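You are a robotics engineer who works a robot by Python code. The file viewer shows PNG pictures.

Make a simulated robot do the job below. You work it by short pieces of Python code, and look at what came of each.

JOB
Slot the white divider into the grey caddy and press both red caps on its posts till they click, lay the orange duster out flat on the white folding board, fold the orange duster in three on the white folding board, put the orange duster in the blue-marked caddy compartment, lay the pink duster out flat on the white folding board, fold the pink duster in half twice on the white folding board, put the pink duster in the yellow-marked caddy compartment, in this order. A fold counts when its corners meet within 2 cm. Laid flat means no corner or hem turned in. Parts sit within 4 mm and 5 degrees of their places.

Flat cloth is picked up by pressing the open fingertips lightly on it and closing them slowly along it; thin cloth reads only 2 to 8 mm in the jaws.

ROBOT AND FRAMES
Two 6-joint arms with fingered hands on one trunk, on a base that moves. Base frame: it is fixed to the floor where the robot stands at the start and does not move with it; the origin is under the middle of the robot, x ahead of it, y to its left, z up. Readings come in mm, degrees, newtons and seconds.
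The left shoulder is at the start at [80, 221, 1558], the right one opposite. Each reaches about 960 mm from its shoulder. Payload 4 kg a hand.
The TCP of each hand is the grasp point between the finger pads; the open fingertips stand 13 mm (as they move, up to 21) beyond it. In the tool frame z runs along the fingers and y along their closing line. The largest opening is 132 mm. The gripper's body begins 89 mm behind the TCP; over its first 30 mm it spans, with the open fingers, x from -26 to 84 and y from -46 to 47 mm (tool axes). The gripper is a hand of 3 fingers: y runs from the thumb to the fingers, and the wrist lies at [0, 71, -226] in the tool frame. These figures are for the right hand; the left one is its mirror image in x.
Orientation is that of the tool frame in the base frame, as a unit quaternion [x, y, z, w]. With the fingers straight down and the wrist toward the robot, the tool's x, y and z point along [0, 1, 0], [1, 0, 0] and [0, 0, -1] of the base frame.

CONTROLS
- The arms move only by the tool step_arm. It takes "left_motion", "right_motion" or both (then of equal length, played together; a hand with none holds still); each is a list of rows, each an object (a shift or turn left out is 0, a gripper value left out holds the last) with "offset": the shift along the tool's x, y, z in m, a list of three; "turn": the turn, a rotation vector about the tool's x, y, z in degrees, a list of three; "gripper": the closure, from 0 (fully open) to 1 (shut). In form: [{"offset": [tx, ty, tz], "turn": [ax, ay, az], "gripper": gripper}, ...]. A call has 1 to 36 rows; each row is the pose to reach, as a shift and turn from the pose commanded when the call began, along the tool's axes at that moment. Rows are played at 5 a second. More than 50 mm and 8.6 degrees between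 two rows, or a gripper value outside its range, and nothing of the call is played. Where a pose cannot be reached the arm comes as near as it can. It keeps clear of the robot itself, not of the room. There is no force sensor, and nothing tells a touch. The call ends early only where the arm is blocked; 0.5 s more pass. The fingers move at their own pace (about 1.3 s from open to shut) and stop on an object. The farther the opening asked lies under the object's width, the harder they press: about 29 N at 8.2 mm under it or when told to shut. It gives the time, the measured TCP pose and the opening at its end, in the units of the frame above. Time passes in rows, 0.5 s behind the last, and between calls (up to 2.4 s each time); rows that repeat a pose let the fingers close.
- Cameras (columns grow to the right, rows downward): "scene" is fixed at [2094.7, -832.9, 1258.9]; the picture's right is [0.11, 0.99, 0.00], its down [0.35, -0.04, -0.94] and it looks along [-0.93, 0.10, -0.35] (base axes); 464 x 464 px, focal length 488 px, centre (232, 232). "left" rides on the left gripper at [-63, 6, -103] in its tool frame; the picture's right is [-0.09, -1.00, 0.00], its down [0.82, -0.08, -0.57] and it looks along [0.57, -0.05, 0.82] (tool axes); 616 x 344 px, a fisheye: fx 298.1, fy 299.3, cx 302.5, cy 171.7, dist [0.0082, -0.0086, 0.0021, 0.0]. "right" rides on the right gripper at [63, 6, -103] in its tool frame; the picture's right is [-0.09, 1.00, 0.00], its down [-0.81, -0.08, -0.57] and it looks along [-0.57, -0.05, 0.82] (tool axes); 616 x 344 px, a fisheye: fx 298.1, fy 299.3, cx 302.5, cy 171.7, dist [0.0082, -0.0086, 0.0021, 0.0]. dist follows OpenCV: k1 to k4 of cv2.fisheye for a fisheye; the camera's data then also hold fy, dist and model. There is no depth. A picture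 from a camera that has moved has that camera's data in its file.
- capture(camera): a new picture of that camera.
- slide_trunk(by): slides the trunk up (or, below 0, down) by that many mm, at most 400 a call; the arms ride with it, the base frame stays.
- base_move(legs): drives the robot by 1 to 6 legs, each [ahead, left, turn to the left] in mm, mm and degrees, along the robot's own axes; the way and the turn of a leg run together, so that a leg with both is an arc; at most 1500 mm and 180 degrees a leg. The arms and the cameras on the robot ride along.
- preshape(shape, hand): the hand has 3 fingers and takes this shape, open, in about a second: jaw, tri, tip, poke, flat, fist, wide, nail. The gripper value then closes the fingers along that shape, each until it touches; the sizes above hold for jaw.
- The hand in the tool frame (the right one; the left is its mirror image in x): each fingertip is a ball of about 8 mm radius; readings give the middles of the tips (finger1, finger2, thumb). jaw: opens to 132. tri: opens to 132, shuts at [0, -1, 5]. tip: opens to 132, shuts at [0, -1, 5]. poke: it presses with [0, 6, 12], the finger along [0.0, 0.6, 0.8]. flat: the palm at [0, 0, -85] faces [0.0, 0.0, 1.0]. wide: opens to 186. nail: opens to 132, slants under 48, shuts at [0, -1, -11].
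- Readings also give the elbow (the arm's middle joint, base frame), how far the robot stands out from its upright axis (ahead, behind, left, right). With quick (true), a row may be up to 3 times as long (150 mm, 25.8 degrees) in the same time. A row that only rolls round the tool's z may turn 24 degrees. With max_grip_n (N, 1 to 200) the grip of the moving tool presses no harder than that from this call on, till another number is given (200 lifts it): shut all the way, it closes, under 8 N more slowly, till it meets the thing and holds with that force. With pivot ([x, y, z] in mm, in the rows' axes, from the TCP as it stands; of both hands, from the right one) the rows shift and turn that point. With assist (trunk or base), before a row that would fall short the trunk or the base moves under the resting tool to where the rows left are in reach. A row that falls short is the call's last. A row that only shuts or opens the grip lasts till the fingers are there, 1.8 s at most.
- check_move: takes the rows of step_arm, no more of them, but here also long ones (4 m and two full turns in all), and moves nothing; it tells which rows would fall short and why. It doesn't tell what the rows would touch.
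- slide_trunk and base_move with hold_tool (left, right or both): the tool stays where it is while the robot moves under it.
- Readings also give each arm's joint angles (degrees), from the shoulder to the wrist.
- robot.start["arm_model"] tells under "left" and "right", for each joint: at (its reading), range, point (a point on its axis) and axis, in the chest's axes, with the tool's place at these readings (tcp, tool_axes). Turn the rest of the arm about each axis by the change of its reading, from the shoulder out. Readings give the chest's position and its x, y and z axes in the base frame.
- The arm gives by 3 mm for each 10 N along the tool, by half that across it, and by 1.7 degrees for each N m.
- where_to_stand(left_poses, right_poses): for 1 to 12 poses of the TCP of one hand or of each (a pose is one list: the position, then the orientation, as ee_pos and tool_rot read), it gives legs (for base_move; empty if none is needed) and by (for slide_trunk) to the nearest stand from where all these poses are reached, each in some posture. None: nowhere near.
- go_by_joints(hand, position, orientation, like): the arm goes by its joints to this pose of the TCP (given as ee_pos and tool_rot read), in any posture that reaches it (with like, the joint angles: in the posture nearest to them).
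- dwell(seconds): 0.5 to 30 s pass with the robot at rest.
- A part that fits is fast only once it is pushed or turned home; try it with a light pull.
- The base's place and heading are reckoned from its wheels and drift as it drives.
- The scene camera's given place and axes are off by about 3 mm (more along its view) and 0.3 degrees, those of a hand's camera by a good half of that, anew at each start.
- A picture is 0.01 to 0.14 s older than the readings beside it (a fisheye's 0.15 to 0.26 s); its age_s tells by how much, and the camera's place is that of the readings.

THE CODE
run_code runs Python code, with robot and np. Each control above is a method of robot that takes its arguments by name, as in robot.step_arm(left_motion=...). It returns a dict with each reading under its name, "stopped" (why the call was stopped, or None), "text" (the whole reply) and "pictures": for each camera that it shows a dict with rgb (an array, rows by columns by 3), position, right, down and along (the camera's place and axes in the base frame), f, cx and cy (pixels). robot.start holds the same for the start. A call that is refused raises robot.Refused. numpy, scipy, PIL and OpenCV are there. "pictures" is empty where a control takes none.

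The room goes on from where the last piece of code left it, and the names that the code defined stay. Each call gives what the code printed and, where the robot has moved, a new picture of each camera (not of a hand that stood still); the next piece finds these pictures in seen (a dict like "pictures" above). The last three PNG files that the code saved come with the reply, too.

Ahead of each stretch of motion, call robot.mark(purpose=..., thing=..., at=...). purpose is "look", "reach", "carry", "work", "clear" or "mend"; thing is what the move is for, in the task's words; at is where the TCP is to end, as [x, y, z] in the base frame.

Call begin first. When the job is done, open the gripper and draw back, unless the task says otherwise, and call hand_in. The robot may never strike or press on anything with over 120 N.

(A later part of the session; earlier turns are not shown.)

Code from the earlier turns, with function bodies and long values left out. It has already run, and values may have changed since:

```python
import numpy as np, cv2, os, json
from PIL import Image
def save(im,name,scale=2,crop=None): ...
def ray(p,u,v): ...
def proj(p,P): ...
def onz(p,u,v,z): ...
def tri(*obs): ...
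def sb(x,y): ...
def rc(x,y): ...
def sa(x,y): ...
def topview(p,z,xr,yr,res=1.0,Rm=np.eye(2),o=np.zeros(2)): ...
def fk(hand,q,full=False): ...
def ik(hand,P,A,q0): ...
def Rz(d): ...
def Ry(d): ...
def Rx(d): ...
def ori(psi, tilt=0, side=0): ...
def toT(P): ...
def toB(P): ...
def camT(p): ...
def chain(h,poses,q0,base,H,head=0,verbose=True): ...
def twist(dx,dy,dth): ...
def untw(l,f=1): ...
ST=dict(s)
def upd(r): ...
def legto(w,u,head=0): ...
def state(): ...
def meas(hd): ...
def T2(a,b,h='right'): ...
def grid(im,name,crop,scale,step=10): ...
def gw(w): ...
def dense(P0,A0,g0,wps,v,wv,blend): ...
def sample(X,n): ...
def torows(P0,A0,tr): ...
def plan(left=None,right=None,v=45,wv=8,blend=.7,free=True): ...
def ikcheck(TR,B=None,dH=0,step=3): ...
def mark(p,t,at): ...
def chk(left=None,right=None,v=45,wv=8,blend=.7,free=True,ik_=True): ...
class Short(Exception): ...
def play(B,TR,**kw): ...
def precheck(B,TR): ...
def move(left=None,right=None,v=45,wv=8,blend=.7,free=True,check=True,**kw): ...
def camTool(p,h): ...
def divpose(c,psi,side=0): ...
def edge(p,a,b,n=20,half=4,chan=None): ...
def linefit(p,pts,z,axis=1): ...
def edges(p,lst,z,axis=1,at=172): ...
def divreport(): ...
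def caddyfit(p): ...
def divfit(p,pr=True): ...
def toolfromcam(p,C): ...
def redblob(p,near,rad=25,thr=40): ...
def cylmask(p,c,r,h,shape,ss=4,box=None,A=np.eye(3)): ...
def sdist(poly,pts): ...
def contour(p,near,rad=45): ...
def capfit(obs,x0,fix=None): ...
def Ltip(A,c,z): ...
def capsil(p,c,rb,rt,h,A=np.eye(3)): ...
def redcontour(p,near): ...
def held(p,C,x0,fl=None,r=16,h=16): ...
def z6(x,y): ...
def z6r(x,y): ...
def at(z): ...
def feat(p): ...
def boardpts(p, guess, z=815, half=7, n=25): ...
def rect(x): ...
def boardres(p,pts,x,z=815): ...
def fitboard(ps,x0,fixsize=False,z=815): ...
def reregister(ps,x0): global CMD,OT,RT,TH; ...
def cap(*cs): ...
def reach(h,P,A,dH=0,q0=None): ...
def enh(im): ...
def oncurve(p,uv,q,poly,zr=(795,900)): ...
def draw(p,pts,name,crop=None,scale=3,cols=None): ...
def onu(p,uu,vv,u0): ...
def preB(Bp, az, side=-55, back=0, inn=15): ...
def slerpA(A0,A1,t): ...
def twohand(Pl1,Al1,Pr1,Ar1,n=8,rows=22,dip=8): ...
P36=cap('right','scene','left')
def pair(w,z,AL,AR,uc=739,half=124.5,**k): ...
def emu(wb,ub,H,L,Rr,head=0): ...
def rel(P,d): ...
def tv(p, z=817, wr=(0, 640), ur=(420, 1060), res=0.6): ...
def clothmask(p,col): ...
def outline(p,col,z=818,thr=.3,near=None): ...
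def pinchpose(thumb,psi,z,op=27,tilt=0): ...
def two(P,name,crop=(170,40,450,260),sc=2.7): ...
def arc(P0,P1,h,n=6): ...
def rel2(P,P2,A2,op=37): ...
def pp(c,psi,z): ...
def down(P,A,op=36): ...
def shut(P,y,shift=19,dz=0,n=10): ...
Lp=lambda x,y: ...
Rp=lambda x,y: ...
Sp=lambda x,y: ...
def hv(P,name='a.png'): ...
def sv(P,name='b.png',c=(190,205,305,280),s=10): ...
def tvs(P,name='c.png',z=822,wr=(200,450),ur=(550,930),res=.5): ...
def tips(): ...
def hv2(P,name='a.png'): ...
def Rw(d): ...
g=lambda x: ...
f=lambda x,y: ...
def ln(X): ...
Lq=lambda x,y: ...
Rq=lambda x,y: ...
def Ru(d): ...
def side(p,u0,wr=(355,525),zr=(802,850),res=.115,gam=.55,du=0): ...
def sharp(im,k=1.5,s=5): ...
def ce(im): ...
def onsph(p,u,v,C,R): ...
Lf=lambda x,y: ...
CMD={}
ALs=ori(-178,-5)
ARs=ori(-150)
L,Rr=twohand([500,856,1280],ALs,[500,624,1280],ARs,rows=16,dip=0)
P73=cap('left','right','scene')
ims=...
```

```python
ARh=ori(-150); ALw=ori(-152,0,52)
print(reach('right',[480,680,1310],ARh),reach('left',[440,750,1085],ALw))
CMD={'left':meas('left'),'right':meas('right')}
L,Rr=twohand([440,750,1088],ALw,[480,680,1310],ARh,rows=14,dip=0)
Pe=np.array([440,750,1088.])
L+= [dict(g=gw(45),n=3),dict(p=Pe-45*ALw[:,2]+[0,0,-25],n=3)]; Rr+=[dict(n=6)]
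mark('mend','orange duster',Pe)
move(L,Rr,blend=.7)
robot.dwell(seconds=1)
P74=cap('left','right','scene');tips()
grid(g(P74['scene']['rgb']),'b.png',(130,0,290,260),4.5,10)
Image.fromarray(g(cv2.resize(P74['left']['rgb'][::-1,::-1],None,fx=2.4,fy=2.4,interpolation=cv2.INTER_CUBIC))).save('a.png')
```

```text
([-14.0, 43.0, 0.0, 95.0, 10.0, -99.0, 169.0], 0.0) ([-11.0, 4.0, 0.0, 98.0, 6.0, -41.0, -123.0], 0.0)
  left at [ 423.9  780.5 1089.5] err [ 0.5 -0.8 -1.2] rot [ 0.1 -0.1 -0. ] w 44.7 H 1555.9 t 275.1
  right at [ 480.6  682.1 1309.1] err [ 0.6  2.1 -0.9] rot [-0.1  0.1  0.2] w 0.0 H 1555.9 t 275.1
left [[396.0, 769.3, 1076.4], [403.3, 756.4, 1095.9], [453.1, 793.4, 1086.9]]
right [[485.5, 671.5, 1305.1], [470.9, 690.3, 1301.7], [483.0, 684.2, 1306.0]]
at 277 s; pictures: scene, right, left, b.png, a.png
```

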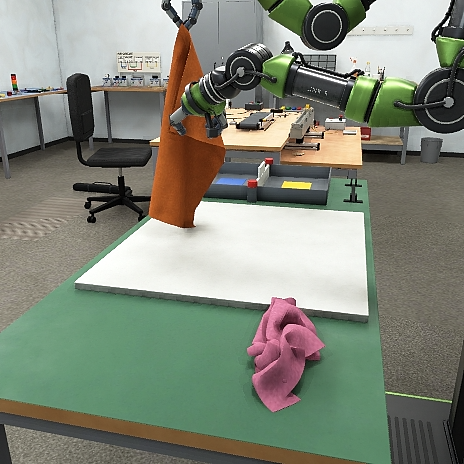

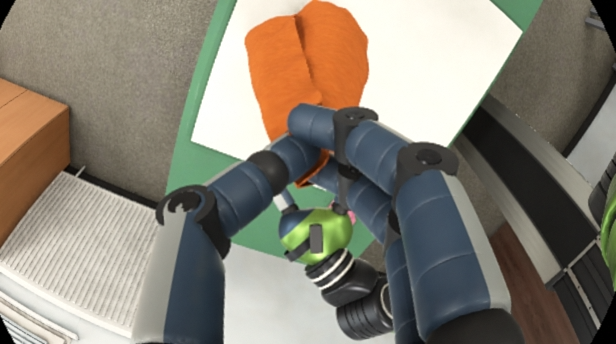

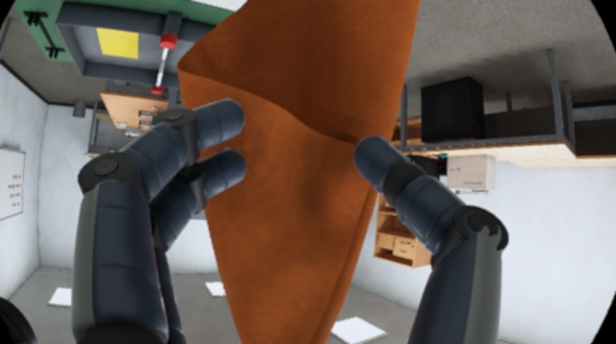

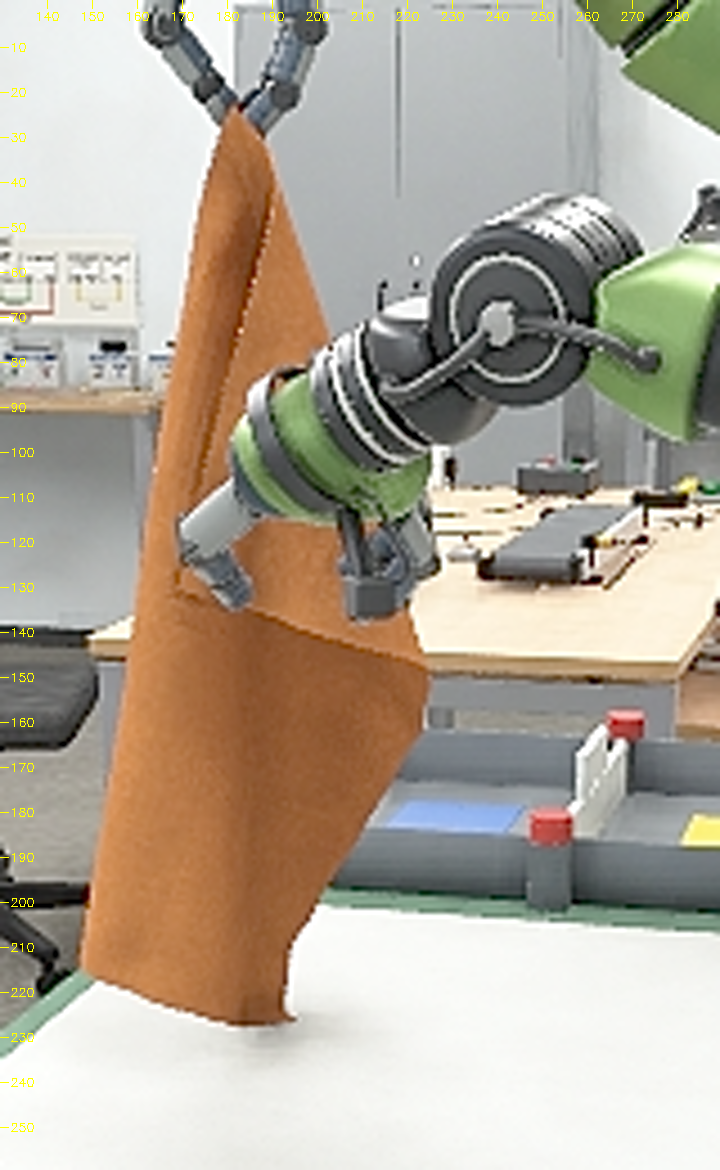

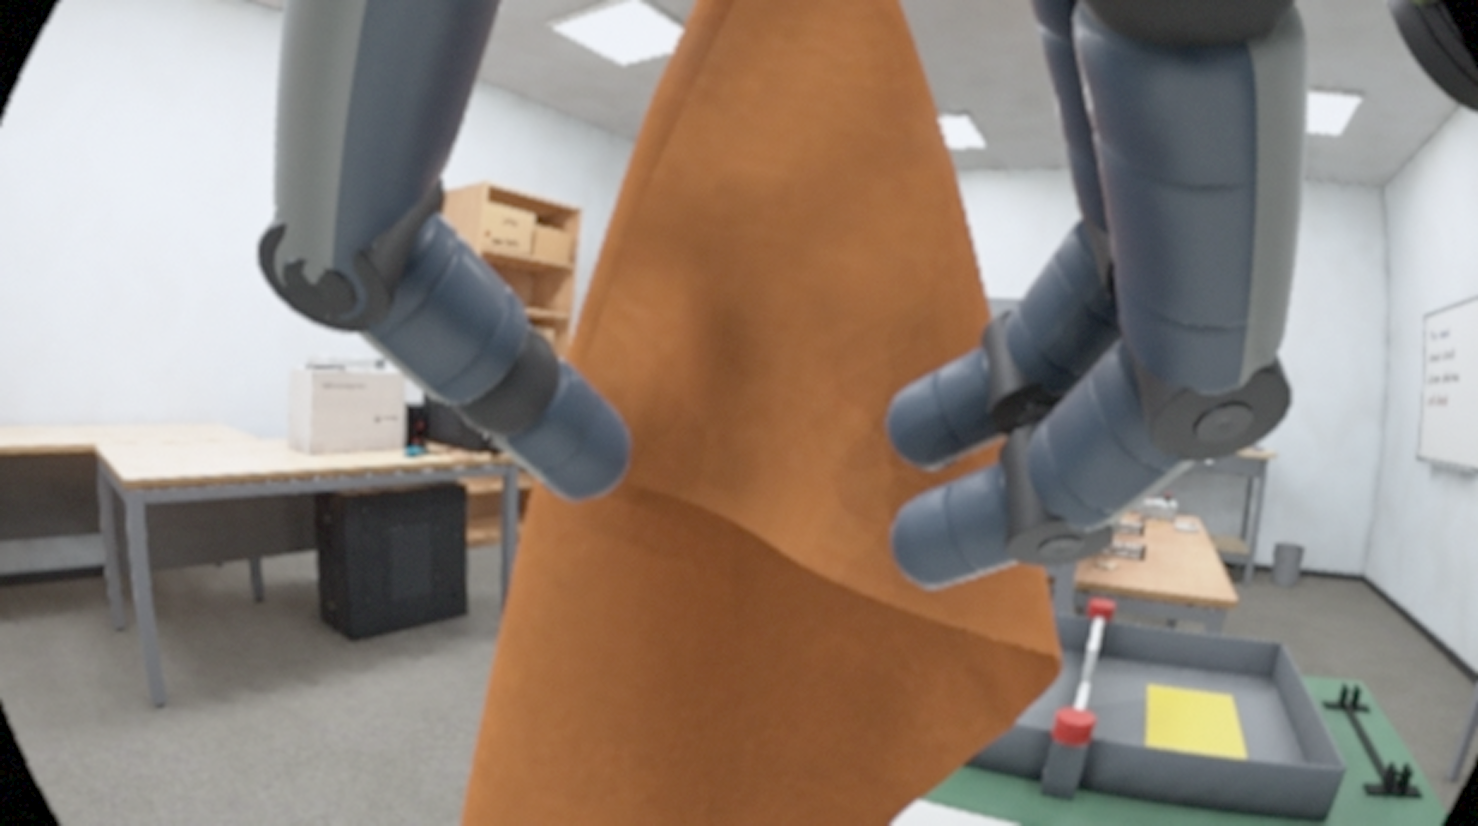

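```python
print(tri((P74['scene'],224.5,147.5),(P74['left'],*Lf(1058,660))),tri((P74['scene'],185,135.5),(P74['left'],*Lf(720,515))))
print(onsph(P74['scene'],168,132,meas('right')[0],262))
for P in([470,680,1320],[420,680,1320]):
  for ps,sd,tl in[(-90,15,0),(-90,30,0),(-70,30,10),(-60,30,20),(-50,25,25)]:
    print(P,ps,sd,tl,ori(ps,tl,sd)[:,2].round(2),reach('right',P,ori(ps,tl,sd)))
for ps in(-160,-170,-180): print(ps,reach('left',[440,760,1075],ori(ps,0,45)))
```

```text
(array([ 375.2,  708.7, 1039.5]), [1.0, 1.0]) (array([ 473.2,  712.4, 1063.7]), [0.7, 0.7])
[array([ 474.,  826., 1090.]), array([ 545.,  638., 1059.])]
[470, 680, 1320] -90 15 0 [ 0.3  0.  -1. ] ([-11.0, 41.0, 0.0, 99.0, 40.0, -111.0, 120.0], 0.0)
[470, 680, 1320] -90 30 0 [ 0.5  0.  -0.9] ([-12.0, 33.0, 0.0, 110.0, 34.0, -103.0, 111.0], 0.0)
[470, 680, 1320] -70 30 10 [ 0.5  0.  -0.8] ([-11.0, 36.0, 0.0, 107.0, 39.0, -115.0, 94.0], 0.6)
[470, 680, 1320] -60 30 20 [ 0.6 -0.  -0.8] ([-13.0, 33.0, 0.0, 109.0, 33.0, -115.0, 80.0], 21.3)
[470, 680, 1320] -50 25 25 [ 0.6 -0.  -0.8] ([-14.0, 32.0, 0.0, 108.0, 29.0, -115.0, 71.0], 44.0)
[420, 680, 1320] -90 15 0 [ 0.3  0.  -1. ] ([-12.0, 36.0, 0.0, 110.0, 41.0, -115.0, 124.0], 1.5)
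[420, 680, 1320] -90 30 0 [ 0.5  0.  -0.9] ([-13.0, 28.0, 0.0, 120.0, 34.0, -107.0, 115.0], 0.0)
[420, 680, 1320] -70 30 10 [ 0.5  0.  -0.8] ([-12.0, 29.0, 0.0, 118.0, 40.0, -115.0, 98.0], 12.5)
[420, 680, 1320] -60 30 20 [ 0.6 -0.  -0.8] ([-15.0, 26.0, 0.0, 120.0, 33.0, -115.0, 83.0], 32.5)
[420, 680, 1320] -50 25 25 [ 0.6 -0.  -0.8] ([-16.0, 24.0, 0.0, 120.0, 29.0, -115.0, 74.0], 54.9)
-160 ([-9.0, 8.0, 0.0, 96.0, 13.0, -48.0, -137.0], 0.0)
-170 ([-6.0, 11.0, 0.0, 92.0, 26.0, -51.0, -153.0], 0.0)
-180 ([-4.0, 15.0, 0.0, 87.0, 37.0, -56.0, -167.0], 0.0)
at 277 s; pictures: none, as the robot has not moved
```

```python
ARh2=ori(-75,7,30); ALw2=ori(-172,0,48)
print(reach('right',[475,680,1322],ARh2),reach('left',[440,815,1125],ALw2))
mark('reach','orange duster',[448,725,1085])
move([dict(p=[430,815,1115],n=4),dict(p=[440,815,1125],A=ALw2,n=10)],[dict(p=[475,680,1322],A=ARh2,n=14)],free=False,blend=1.)
robot.dwell(seconds=1.5)
P75=cap('left','right','scene');tips()
grid(g(P75['scene']['rgb']),'b.png',(130,0,290,260),4.5,10)
Image.fromarray(g(cv2.resize(P75['left']['rgb'][::-1,::-1],None,fx=2.4,fy=2.4,interpolation=cv2.INTER_CUBIC))).save('a.png')
```

```text
([-11.0, 36.0, 0.0, 106.0, 39.0, -112.0, 98.0], 0.0) ([2.0, 12.0, 0.0, 97.0, 35.0, -61.0, -159.0], 0.0)
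  left at [ 440.   814.  1122.5] err [-0.  -1.  -2.5] rot [-0.2  0.1 -0.1] w 44.5 H 1555.9 t 280.8
  right at [ 475.3  680.8 1321.1] err [ 0.3  0.8 -0.9] rot [ 0.1 -0.  -0. ] w 0.0 H 1555.9 t 280.8
left [[408.5, 813.9, 1110.2], [412.4, 798.0, 1128.3], [471.7, 816.3, 1119.6]]
right [[486.9, 683.8, 1323.4], [470.4, 673.7, 1309.3], [475.6, 683.8, 1317.8]]
at 283 s; pictures: scene, right, left, b.png, a.png
```

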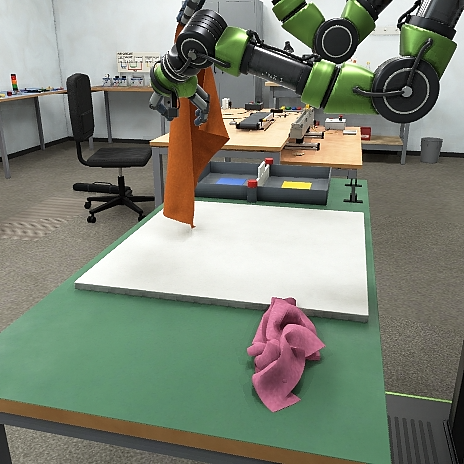

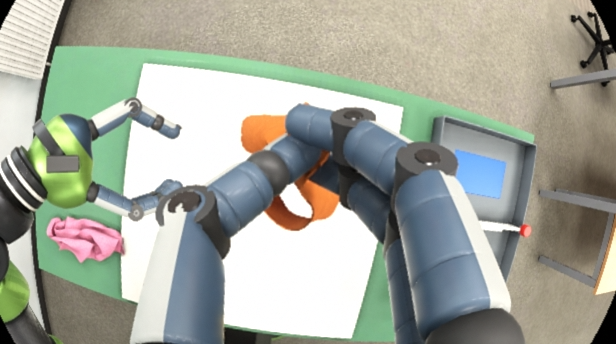

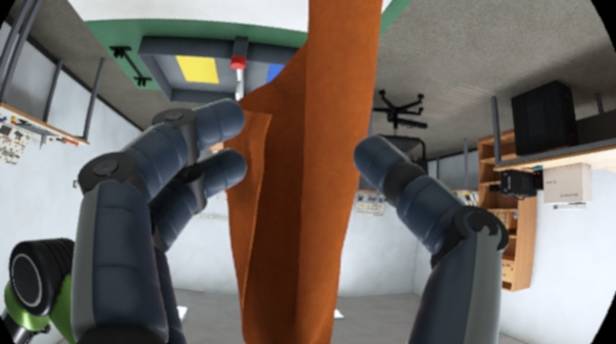

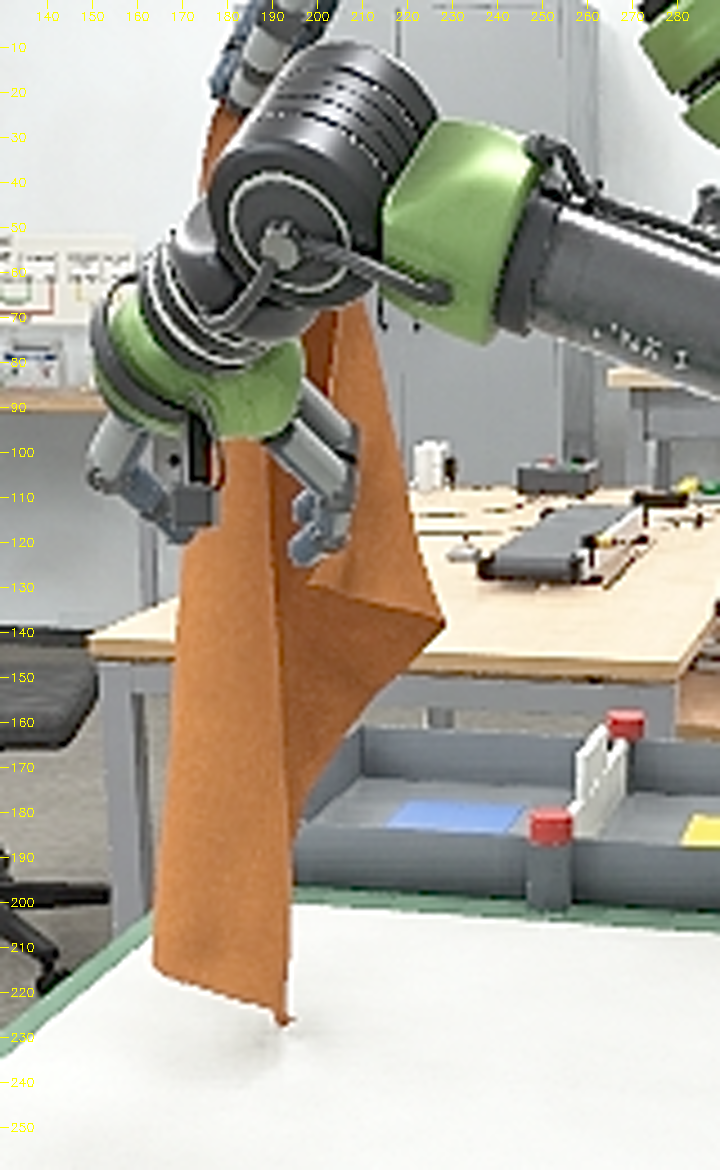

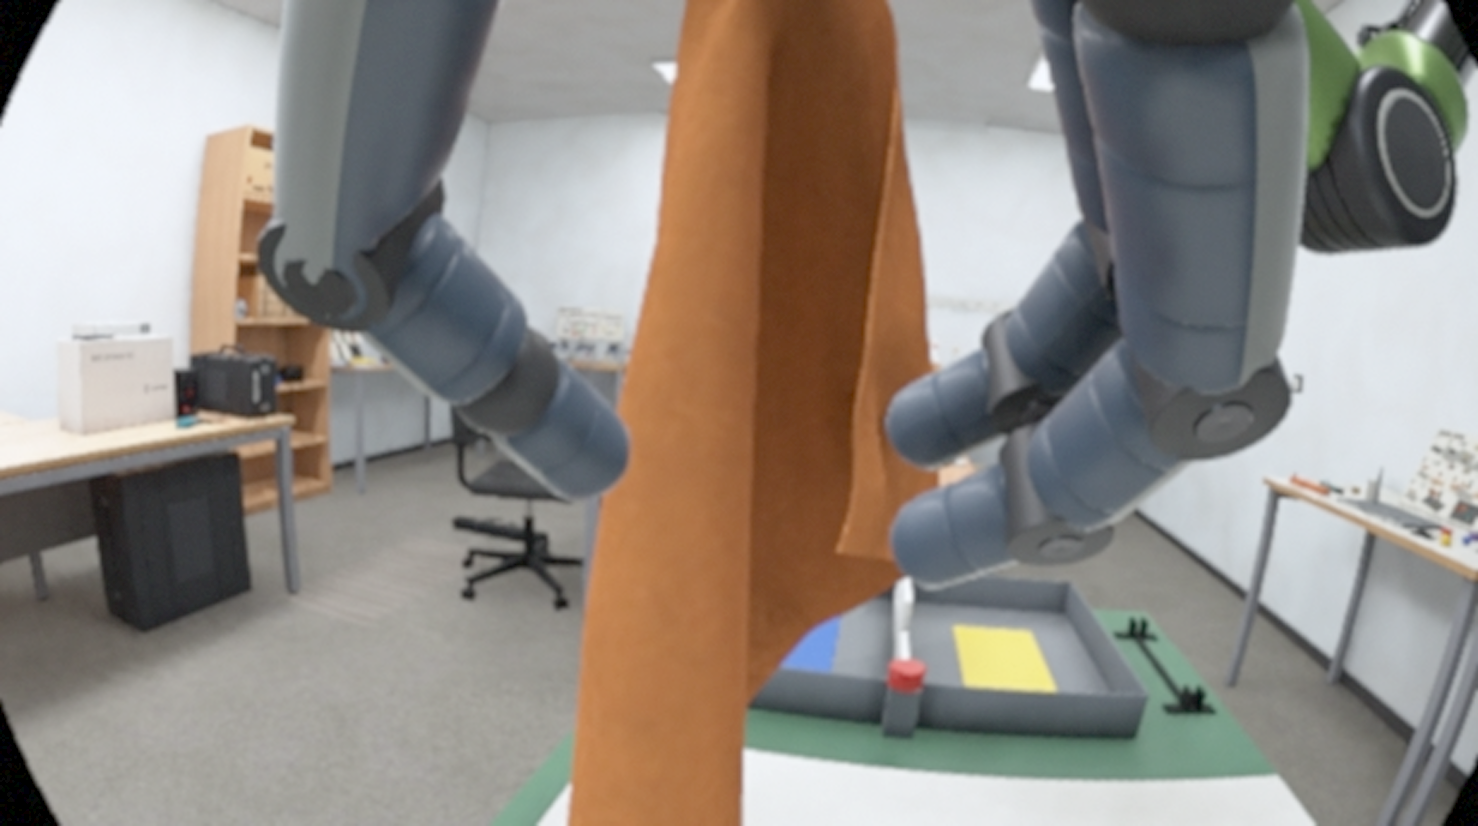

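```python
P75=cap('left','right','scene')
grid(g(P75['scene']['rgb']),'b.png',(160,95,240,165),12,5)
grid(g(P75['left']['rgb']),'a.png',(200,60,380,220),6,10)
```

```text
at 286 s; pictures: b.png, a.png
```

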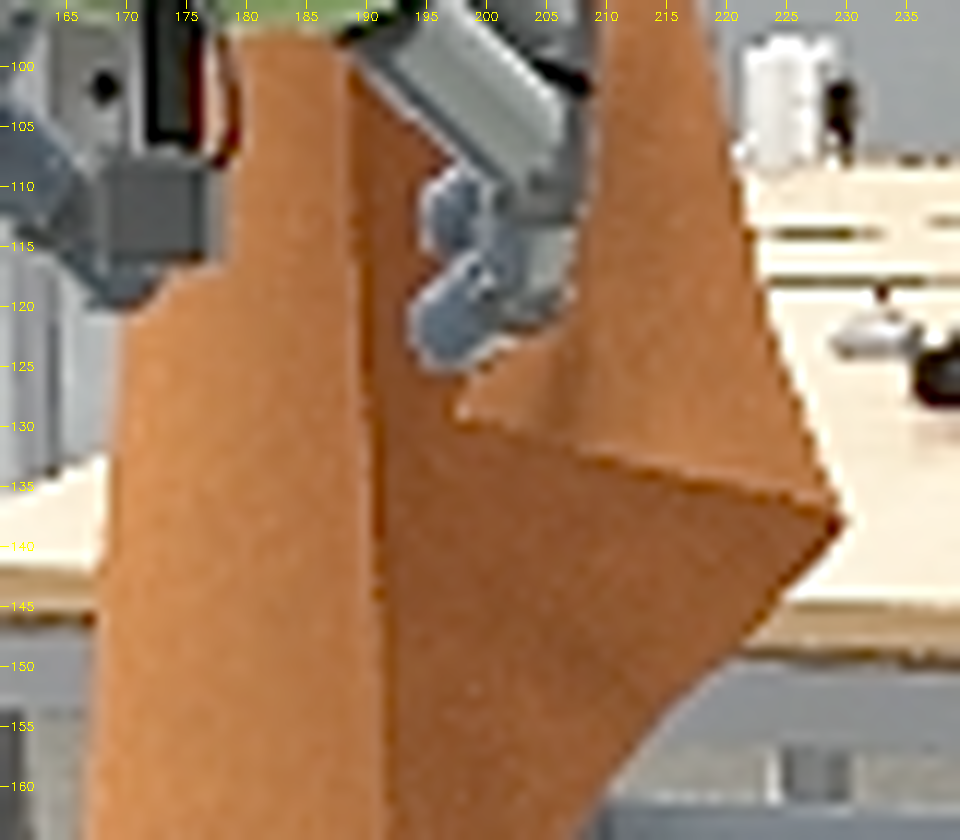

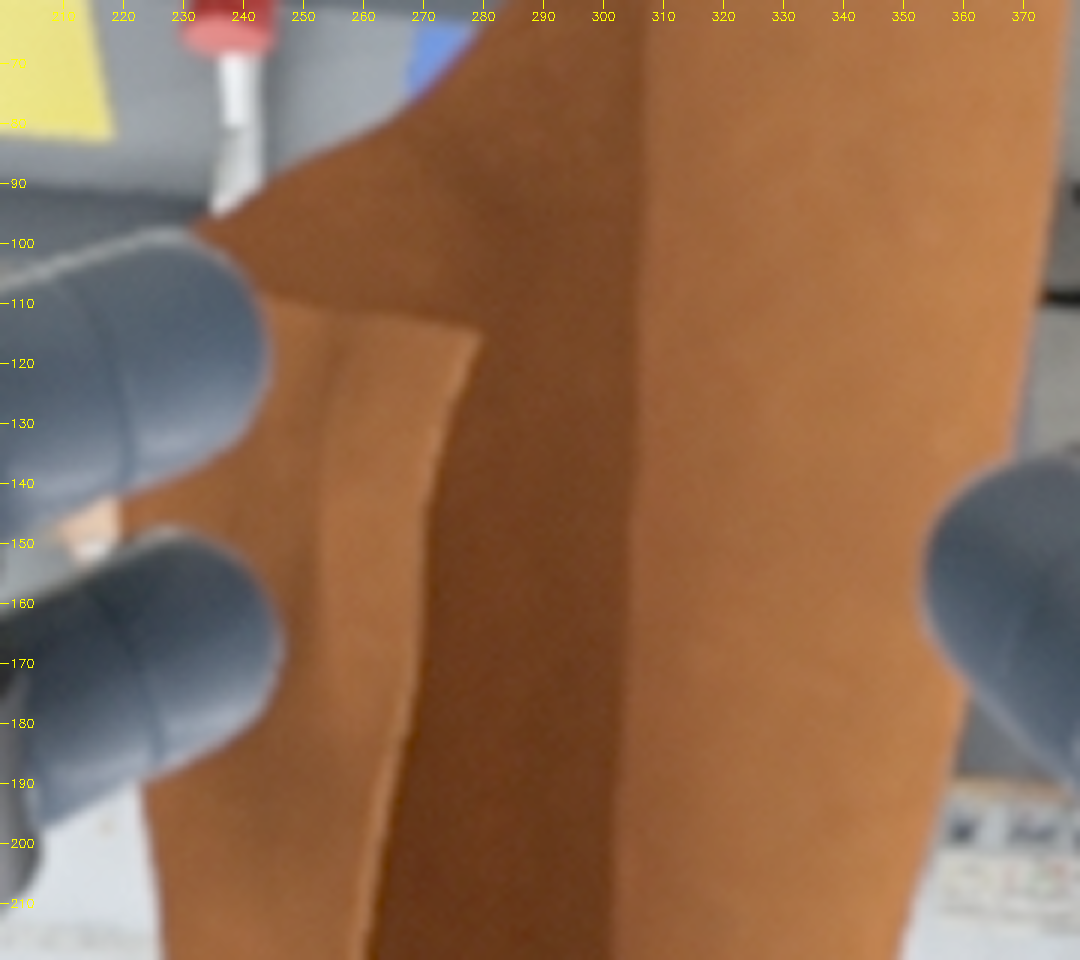

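```python
print(tri((P75['scene'],197.3,129),(P75['left'],280,114.7)),P75['left']['position'])
print(onsph(P75['left'],280,114.7,meas('right')[0],262),onsph(P75['left'],280,114.7,meas('right')[0],250))
im=g(P75['right']['rgb']).copy()
o,d=ray(P75['left'],280,114.7)
for u0 in range(620,790,20):
    X=o+d*(u0-o[1])/d[1]; q=proj(P75['right'],X); print(X.round(),q.round(),proj(P75['scene'],X).round(1)); cv2.circle(im,(int(round(q[0])),int(round(q[1]))),1,(0,0,255),-1)
grid(im,'a.png',(220,90,370,250),7,10)
```

```text
(array([ 437.8,  726.8, 1082.8]), [0.6, 0.6]) [ 417.4  930.3 1146.1]
[array([ 427.,  838., 1117.]), array([ 445.,  661., 1062.])] [array([ 431.,  797., 1104.]), array([ 441.,  702., 1074.])]
[ 449.  620. 1049.] [331. 177.] [205.4 136.2]
[ 447.  640. 1055.] [316. 176.] [204. 135.]
[ 445.  660. 1061.] [301. 175.] [202.5 133.8]
[ 443.  680. 1068.] [286. 175.] [200.9 132.5]
[ 441.  700. 1074.] [270. 174.] [199.3 131.2]
[ 439.  720. 1080.] [253. 173.] [197.6 129.9]
[ 437.  740. 1086.] [236. 172.] [195.9 128.5]
[ 435.  760. 1093.] [219. 172.] [194.1 127. ]
[ 433.  780. 1099.] [201. 171.] [192.2 125.5]
at 286 s; pictures: a.png
```

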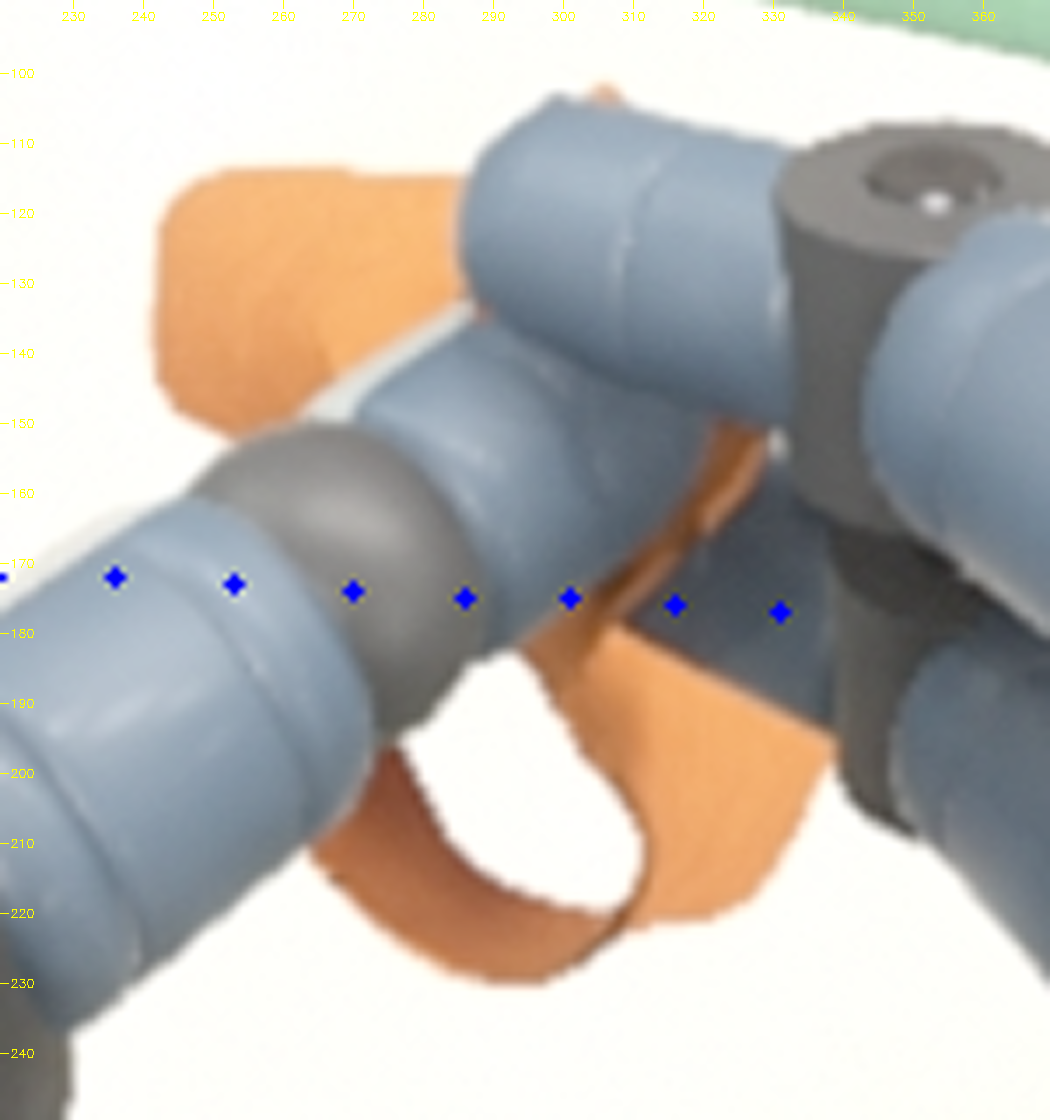

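```python
def thumbpose(T,A,w): return np.array(T,float)-A@np.array([0,-(w/2+9.3),4.3])
Ae=ori(-168,0,46)
mark('reach','orange duster',thumbpose([445,712,1102],Ae,88))
move([dict(p=thumbpose([444,765,1110],Ae,88),A=Ae,g=gw(88),n=4),dict(p=thumbpose([444,712,1102],Ae,88),n=5)],None,blend=.4)
P76=cap('left','right','scene');tips()
grid(g(P76['left']['rgb']),'a.png',(160,40,480,260),4,20)
grid(g(P76['right']['rgb']),'b.png',(180,90,370,290),5,20)
```

```text
left at [ 393.   702.9 1106.5] err [ 1.8 -1.   1.5] rot [ 0.2 -0.1  0.2] w 88.3 H 1555.9 t 288.4
left [[341.5, 696.1, 1094.4], [346.2, 679.2, 1110.4], [446.0, 710.9, 1103.9]]
right [[486.9, 683.3, 1323.4], [470.5, 673.1, 1309.3], [475.6, 683.3, 1317.8]]
at 288 s; pictures: scene, left, a.png, b.png
```

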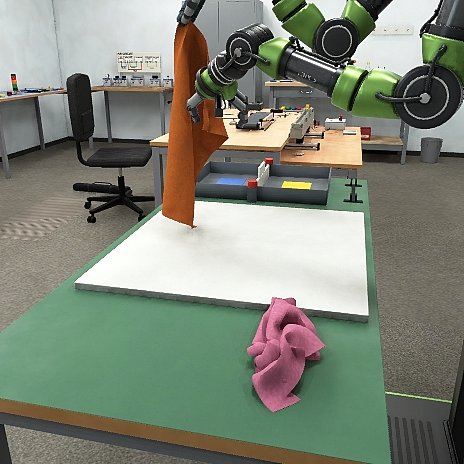

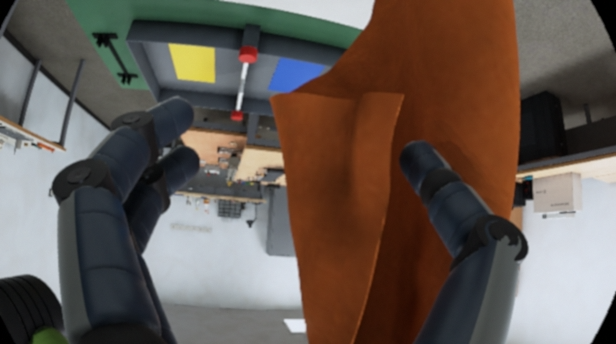

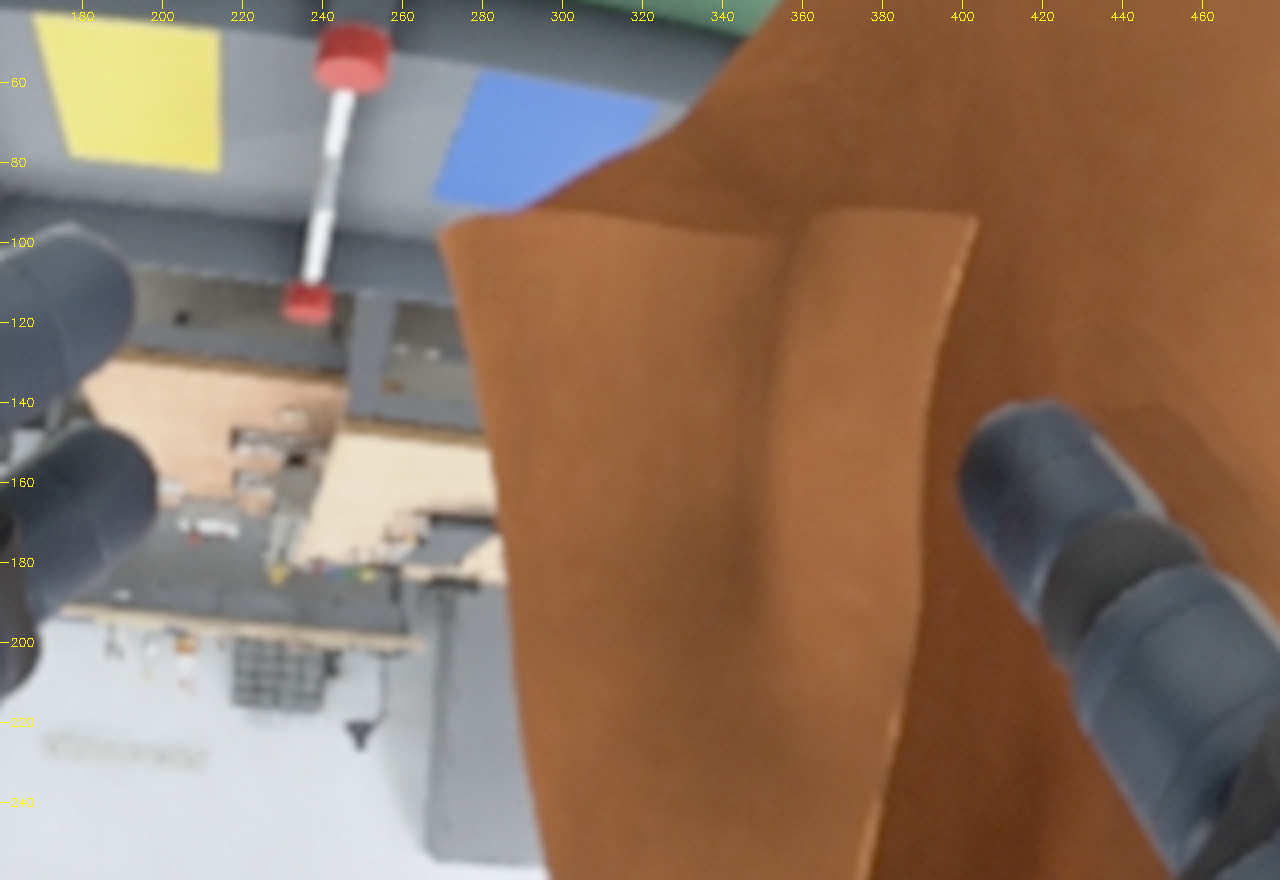

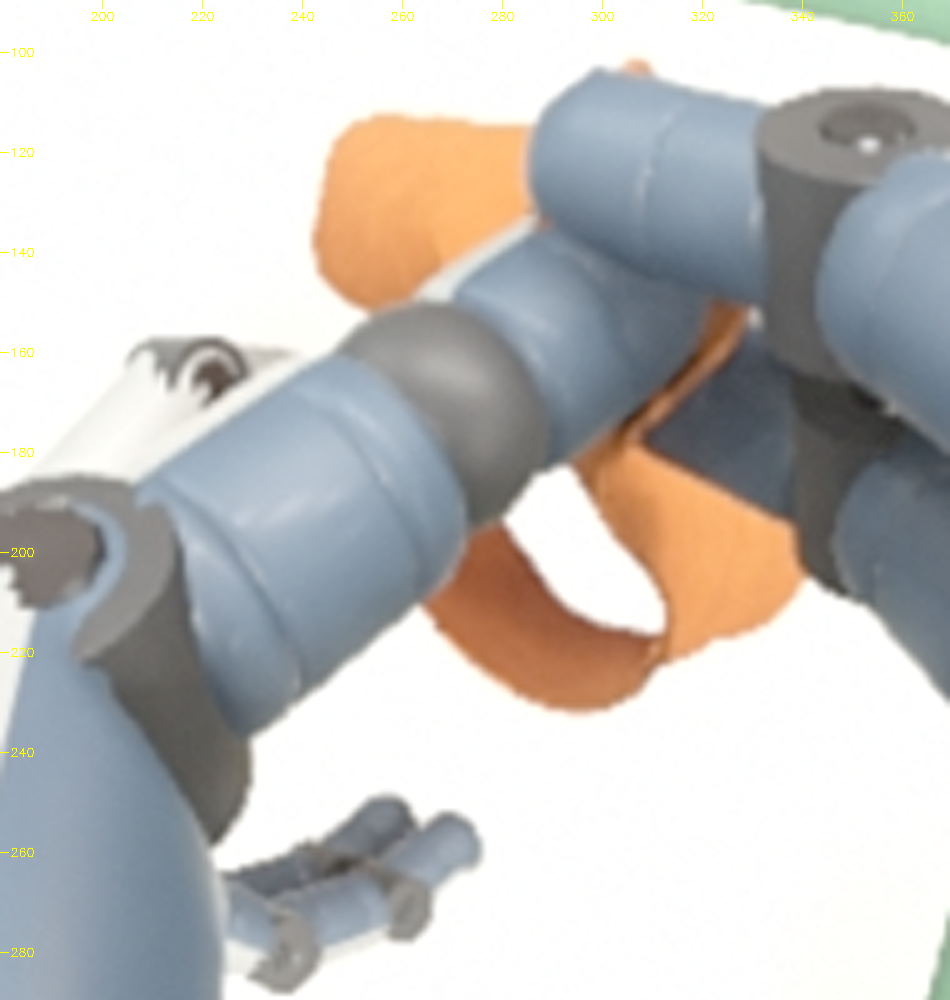

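```python
print(P76['left']['position'])
print(tri((P75['left'],280,114.7),(P76['left'],404,93.5)),onz(P76['left'],404,93.5,1083))
print(tri((P75['left'],255,111),(P76['left'],359,95)),onz(P76['left'],359,95,1079))
print(tri((P75['scene'],229.8,137.7),(P76['left'],269,97)))
grid(g(P76['scene']['rgb']),'b.png',(160,85,240,155),12,5)
```

```text
[ 361.   816.  1132.1]
(array([ 439.5,  706.6, 1073.5]), [2.4, 2.4]) [ 423.7  728.1 1083. ]
(array([ 420.6,  694.4, 1071.3]), [0.0, 0.0]) [ 413.   709.8 1079. ]
(array([ 387.3,  610. , 1045.3]), [0.9, 0.9])
at 288 s; pictures: b.png
```

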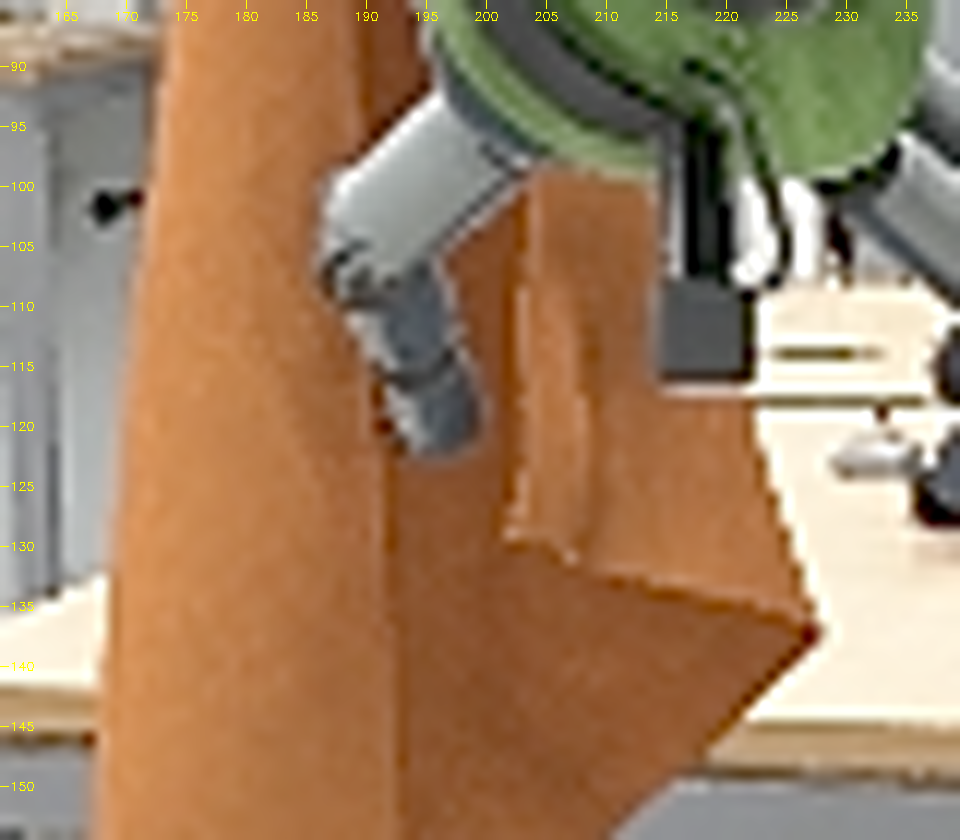

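```python
C,e=tri((P76['scene'],201.5,129.3),(P76['left'],404,93.5));K,e2=tri((P76['scene'],207.5,131.2),(P76['left'],359,95));print(C,e,K,e2)
Af=ori(-182,0,45)
T3=C+[-4,-22,17]; print(T3,reach('left',thumbpose(T3,Af,50),Af))
mark('reach','orange duster',thumbpose(T3,Af,55))
move([dict(p=thumbpose([438,703,1100],slerpA(Ae,Af,.4),80),A=slerpA(Ae,Af,.4),g=gw(80),n=2.5),dict(p=thumbpose(T3,Af,62),A=Af,g=gw(62),n=4)],None,blend=.3)
P77=cap('left','right','scene');tips()
grid(g(P77['left']['rgb']),'a.png',(160,40,480,260),4,20)
grid(g(P77['scene']['rgb']),'b.png',(160,85,240,155),12,5)
```

```text
[ 426.9  724.7 1081.8] [1.1, 1.1] [ 419.5  698.8 1074. ] [1.1, 1.1]
[ 422.9  702.7 1098.8] ([-11.0, 10.0, 0.0, 98.0, 30.0, -59.0, -158.0], 0.0)
  left at [ 382.5  706.6 1101.4] err [-0.3 -0.6 -0.4] rot [-0.1 -0.   0.1] w 61.4 H 1555.9 t 290.6
left [[344.7, 712.2, 1088.3], [343.3, 696.2, 1105.7], [422.7, 702.4, 1098.8]]
right [[486.8, 683.4, 1323.5], [470.3, 673.3, 1309.4], [475.5, 683.4, 1317.9]]
at 291 s; pictures: scene, left, a.png, b.png
```

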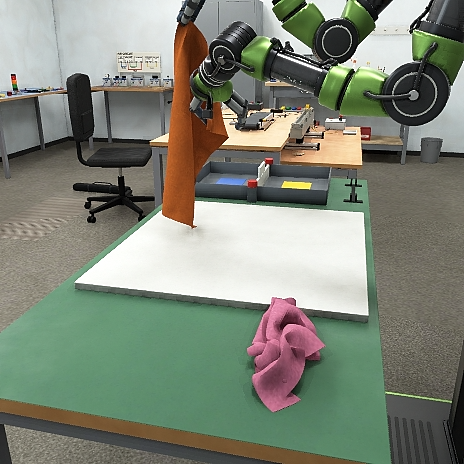

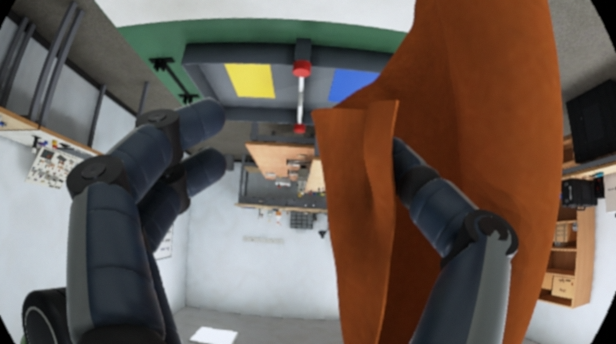

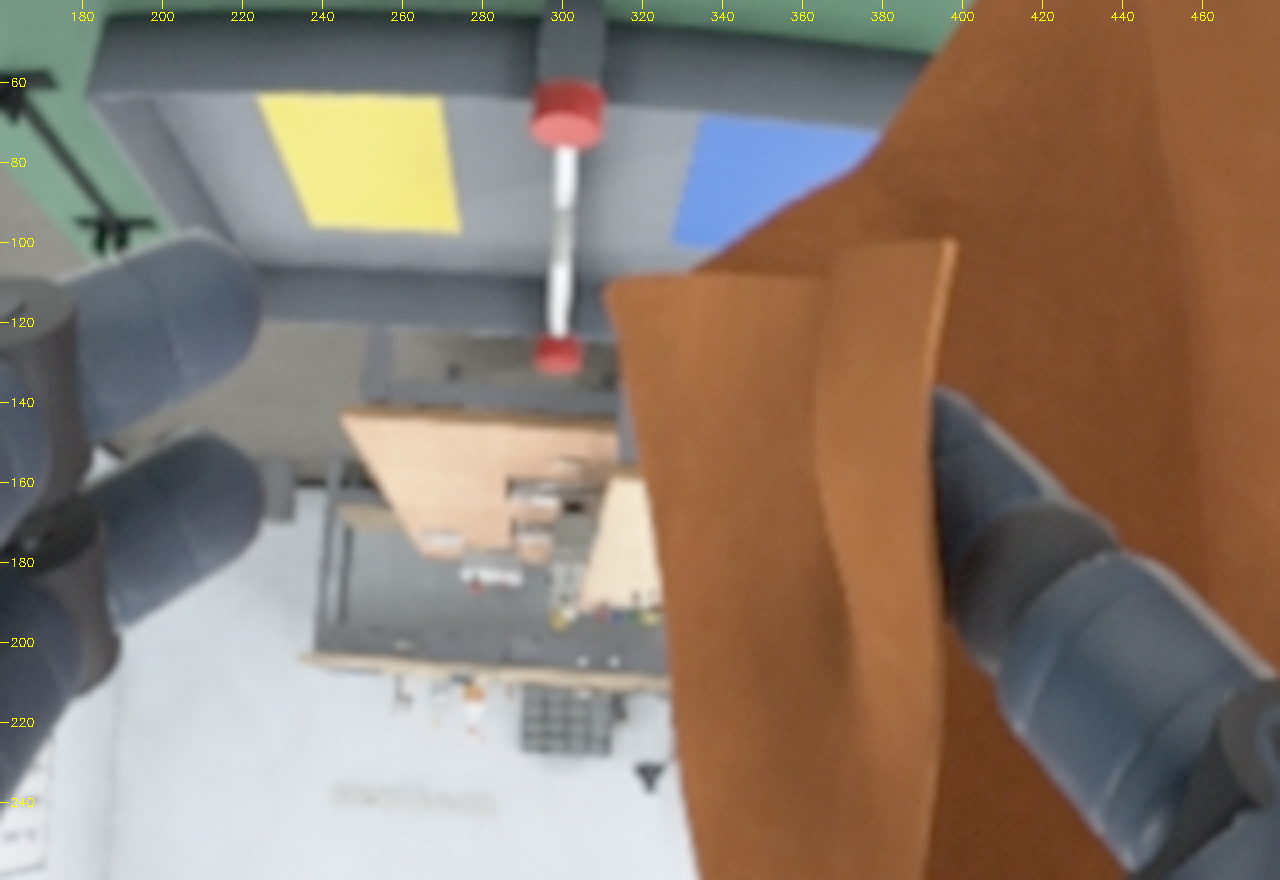

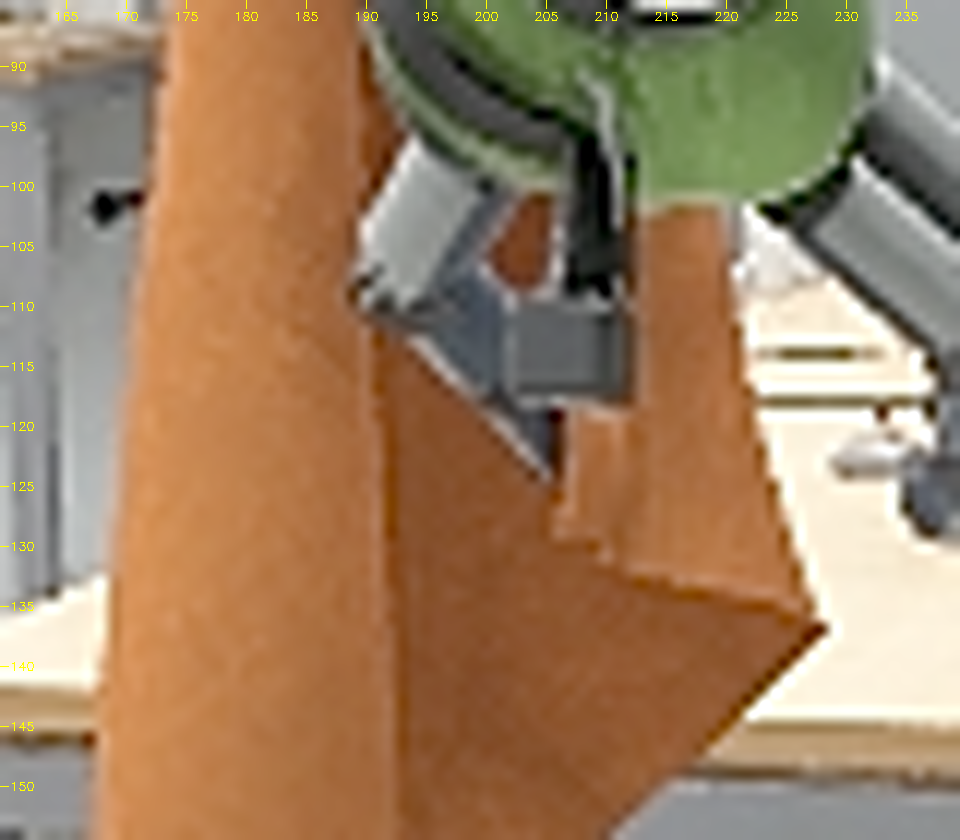

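```python
Pl,Al=CMD['left']
mark('mend','orange duster',Pl+[33,-4,0])
move([dict(p=Pl+[33,-4,0],g=1,n=7),dict(n=1)],None,free=False,blend=.3)
P78=cap('left','right','scene');tips()
grid(g(P78['left']['rgb']),'a.png',(160,40,480,260),4,20)
```

```text
left at [ 414.4  703.7 1101.1] err [-1.3  0.6 -0.7] rot [-0.2 -0.1  0.1] w 0.0 H 1555.9 t 293.0
left [[407.0, 707.9, 1088.6], [407.0, 691.5, 1105.4], [423.2, 700.0, 1098.0]]
right [[486.9, 683.4, 1323.5], [470.4, 673.3, 1309.4], [475.5, 683.5, 1317.9]]
at 293 s; pictures: scene, left, a.png
```

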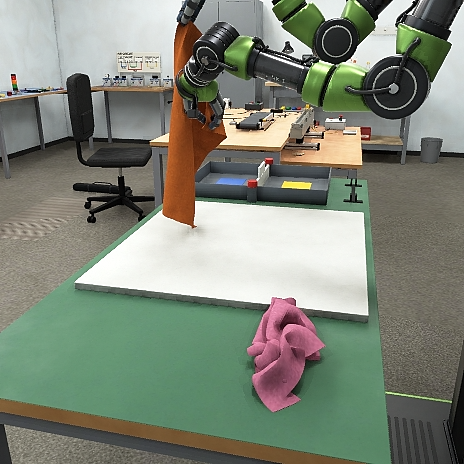

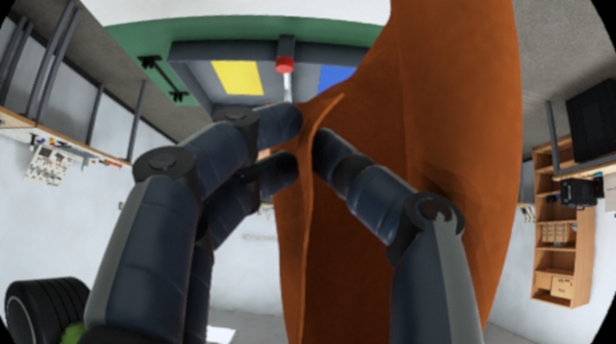

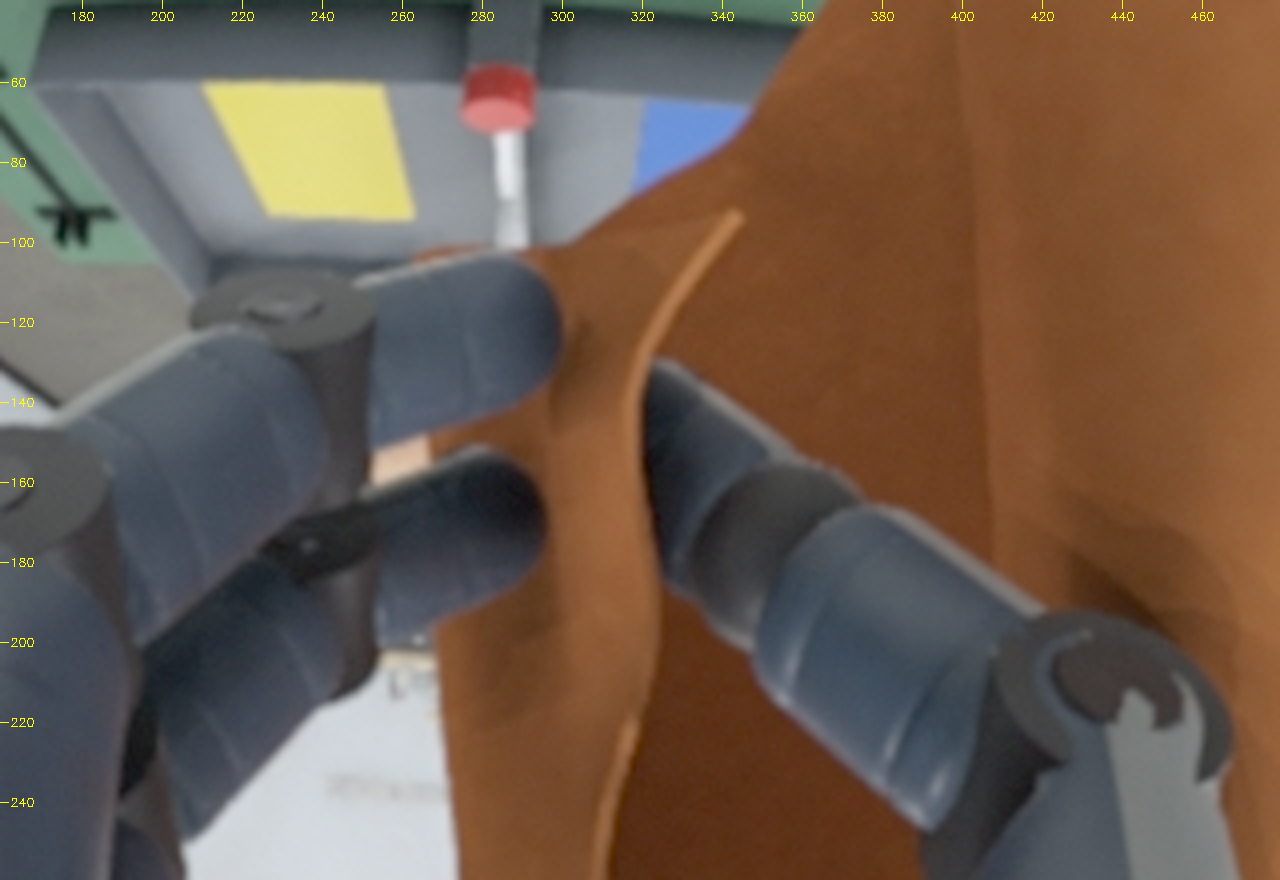

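```python
Pl,Al=CMD['left']
move([dict(n=3),dict(p=Pl+[0,20,8],n=3)],None,free=False,blend=.3)
print(ST['left_fingertips'])
P79=cap('left','right','scene');tips()
grid(g(P79['left']['rgb']),'a.png',(160,40,480,260),4,20)
```

```text
left at [ 414.8  724.7 1108.4] err [-0.9  1.5 -1.4] rot [-0.2 -0.1  0.1] w 0.0 H 1555.9 t 297.9
[[-11.5, 3.1, 4.8], [11.9, 3.4, 4.9], [-0.1, -4.7, 3.6]]
left [[411.9, 729.5, 1096.9], [411.0, 712.9, 1113.4], [419.4, 722.0, 1105.8]]
right [[487.0, 683.5, 1323.4], [470.5, 673.3, 1309.3], [475.6, 683.5, 1317.8]]
at 298 s; pictures: scene, left, a.png
```

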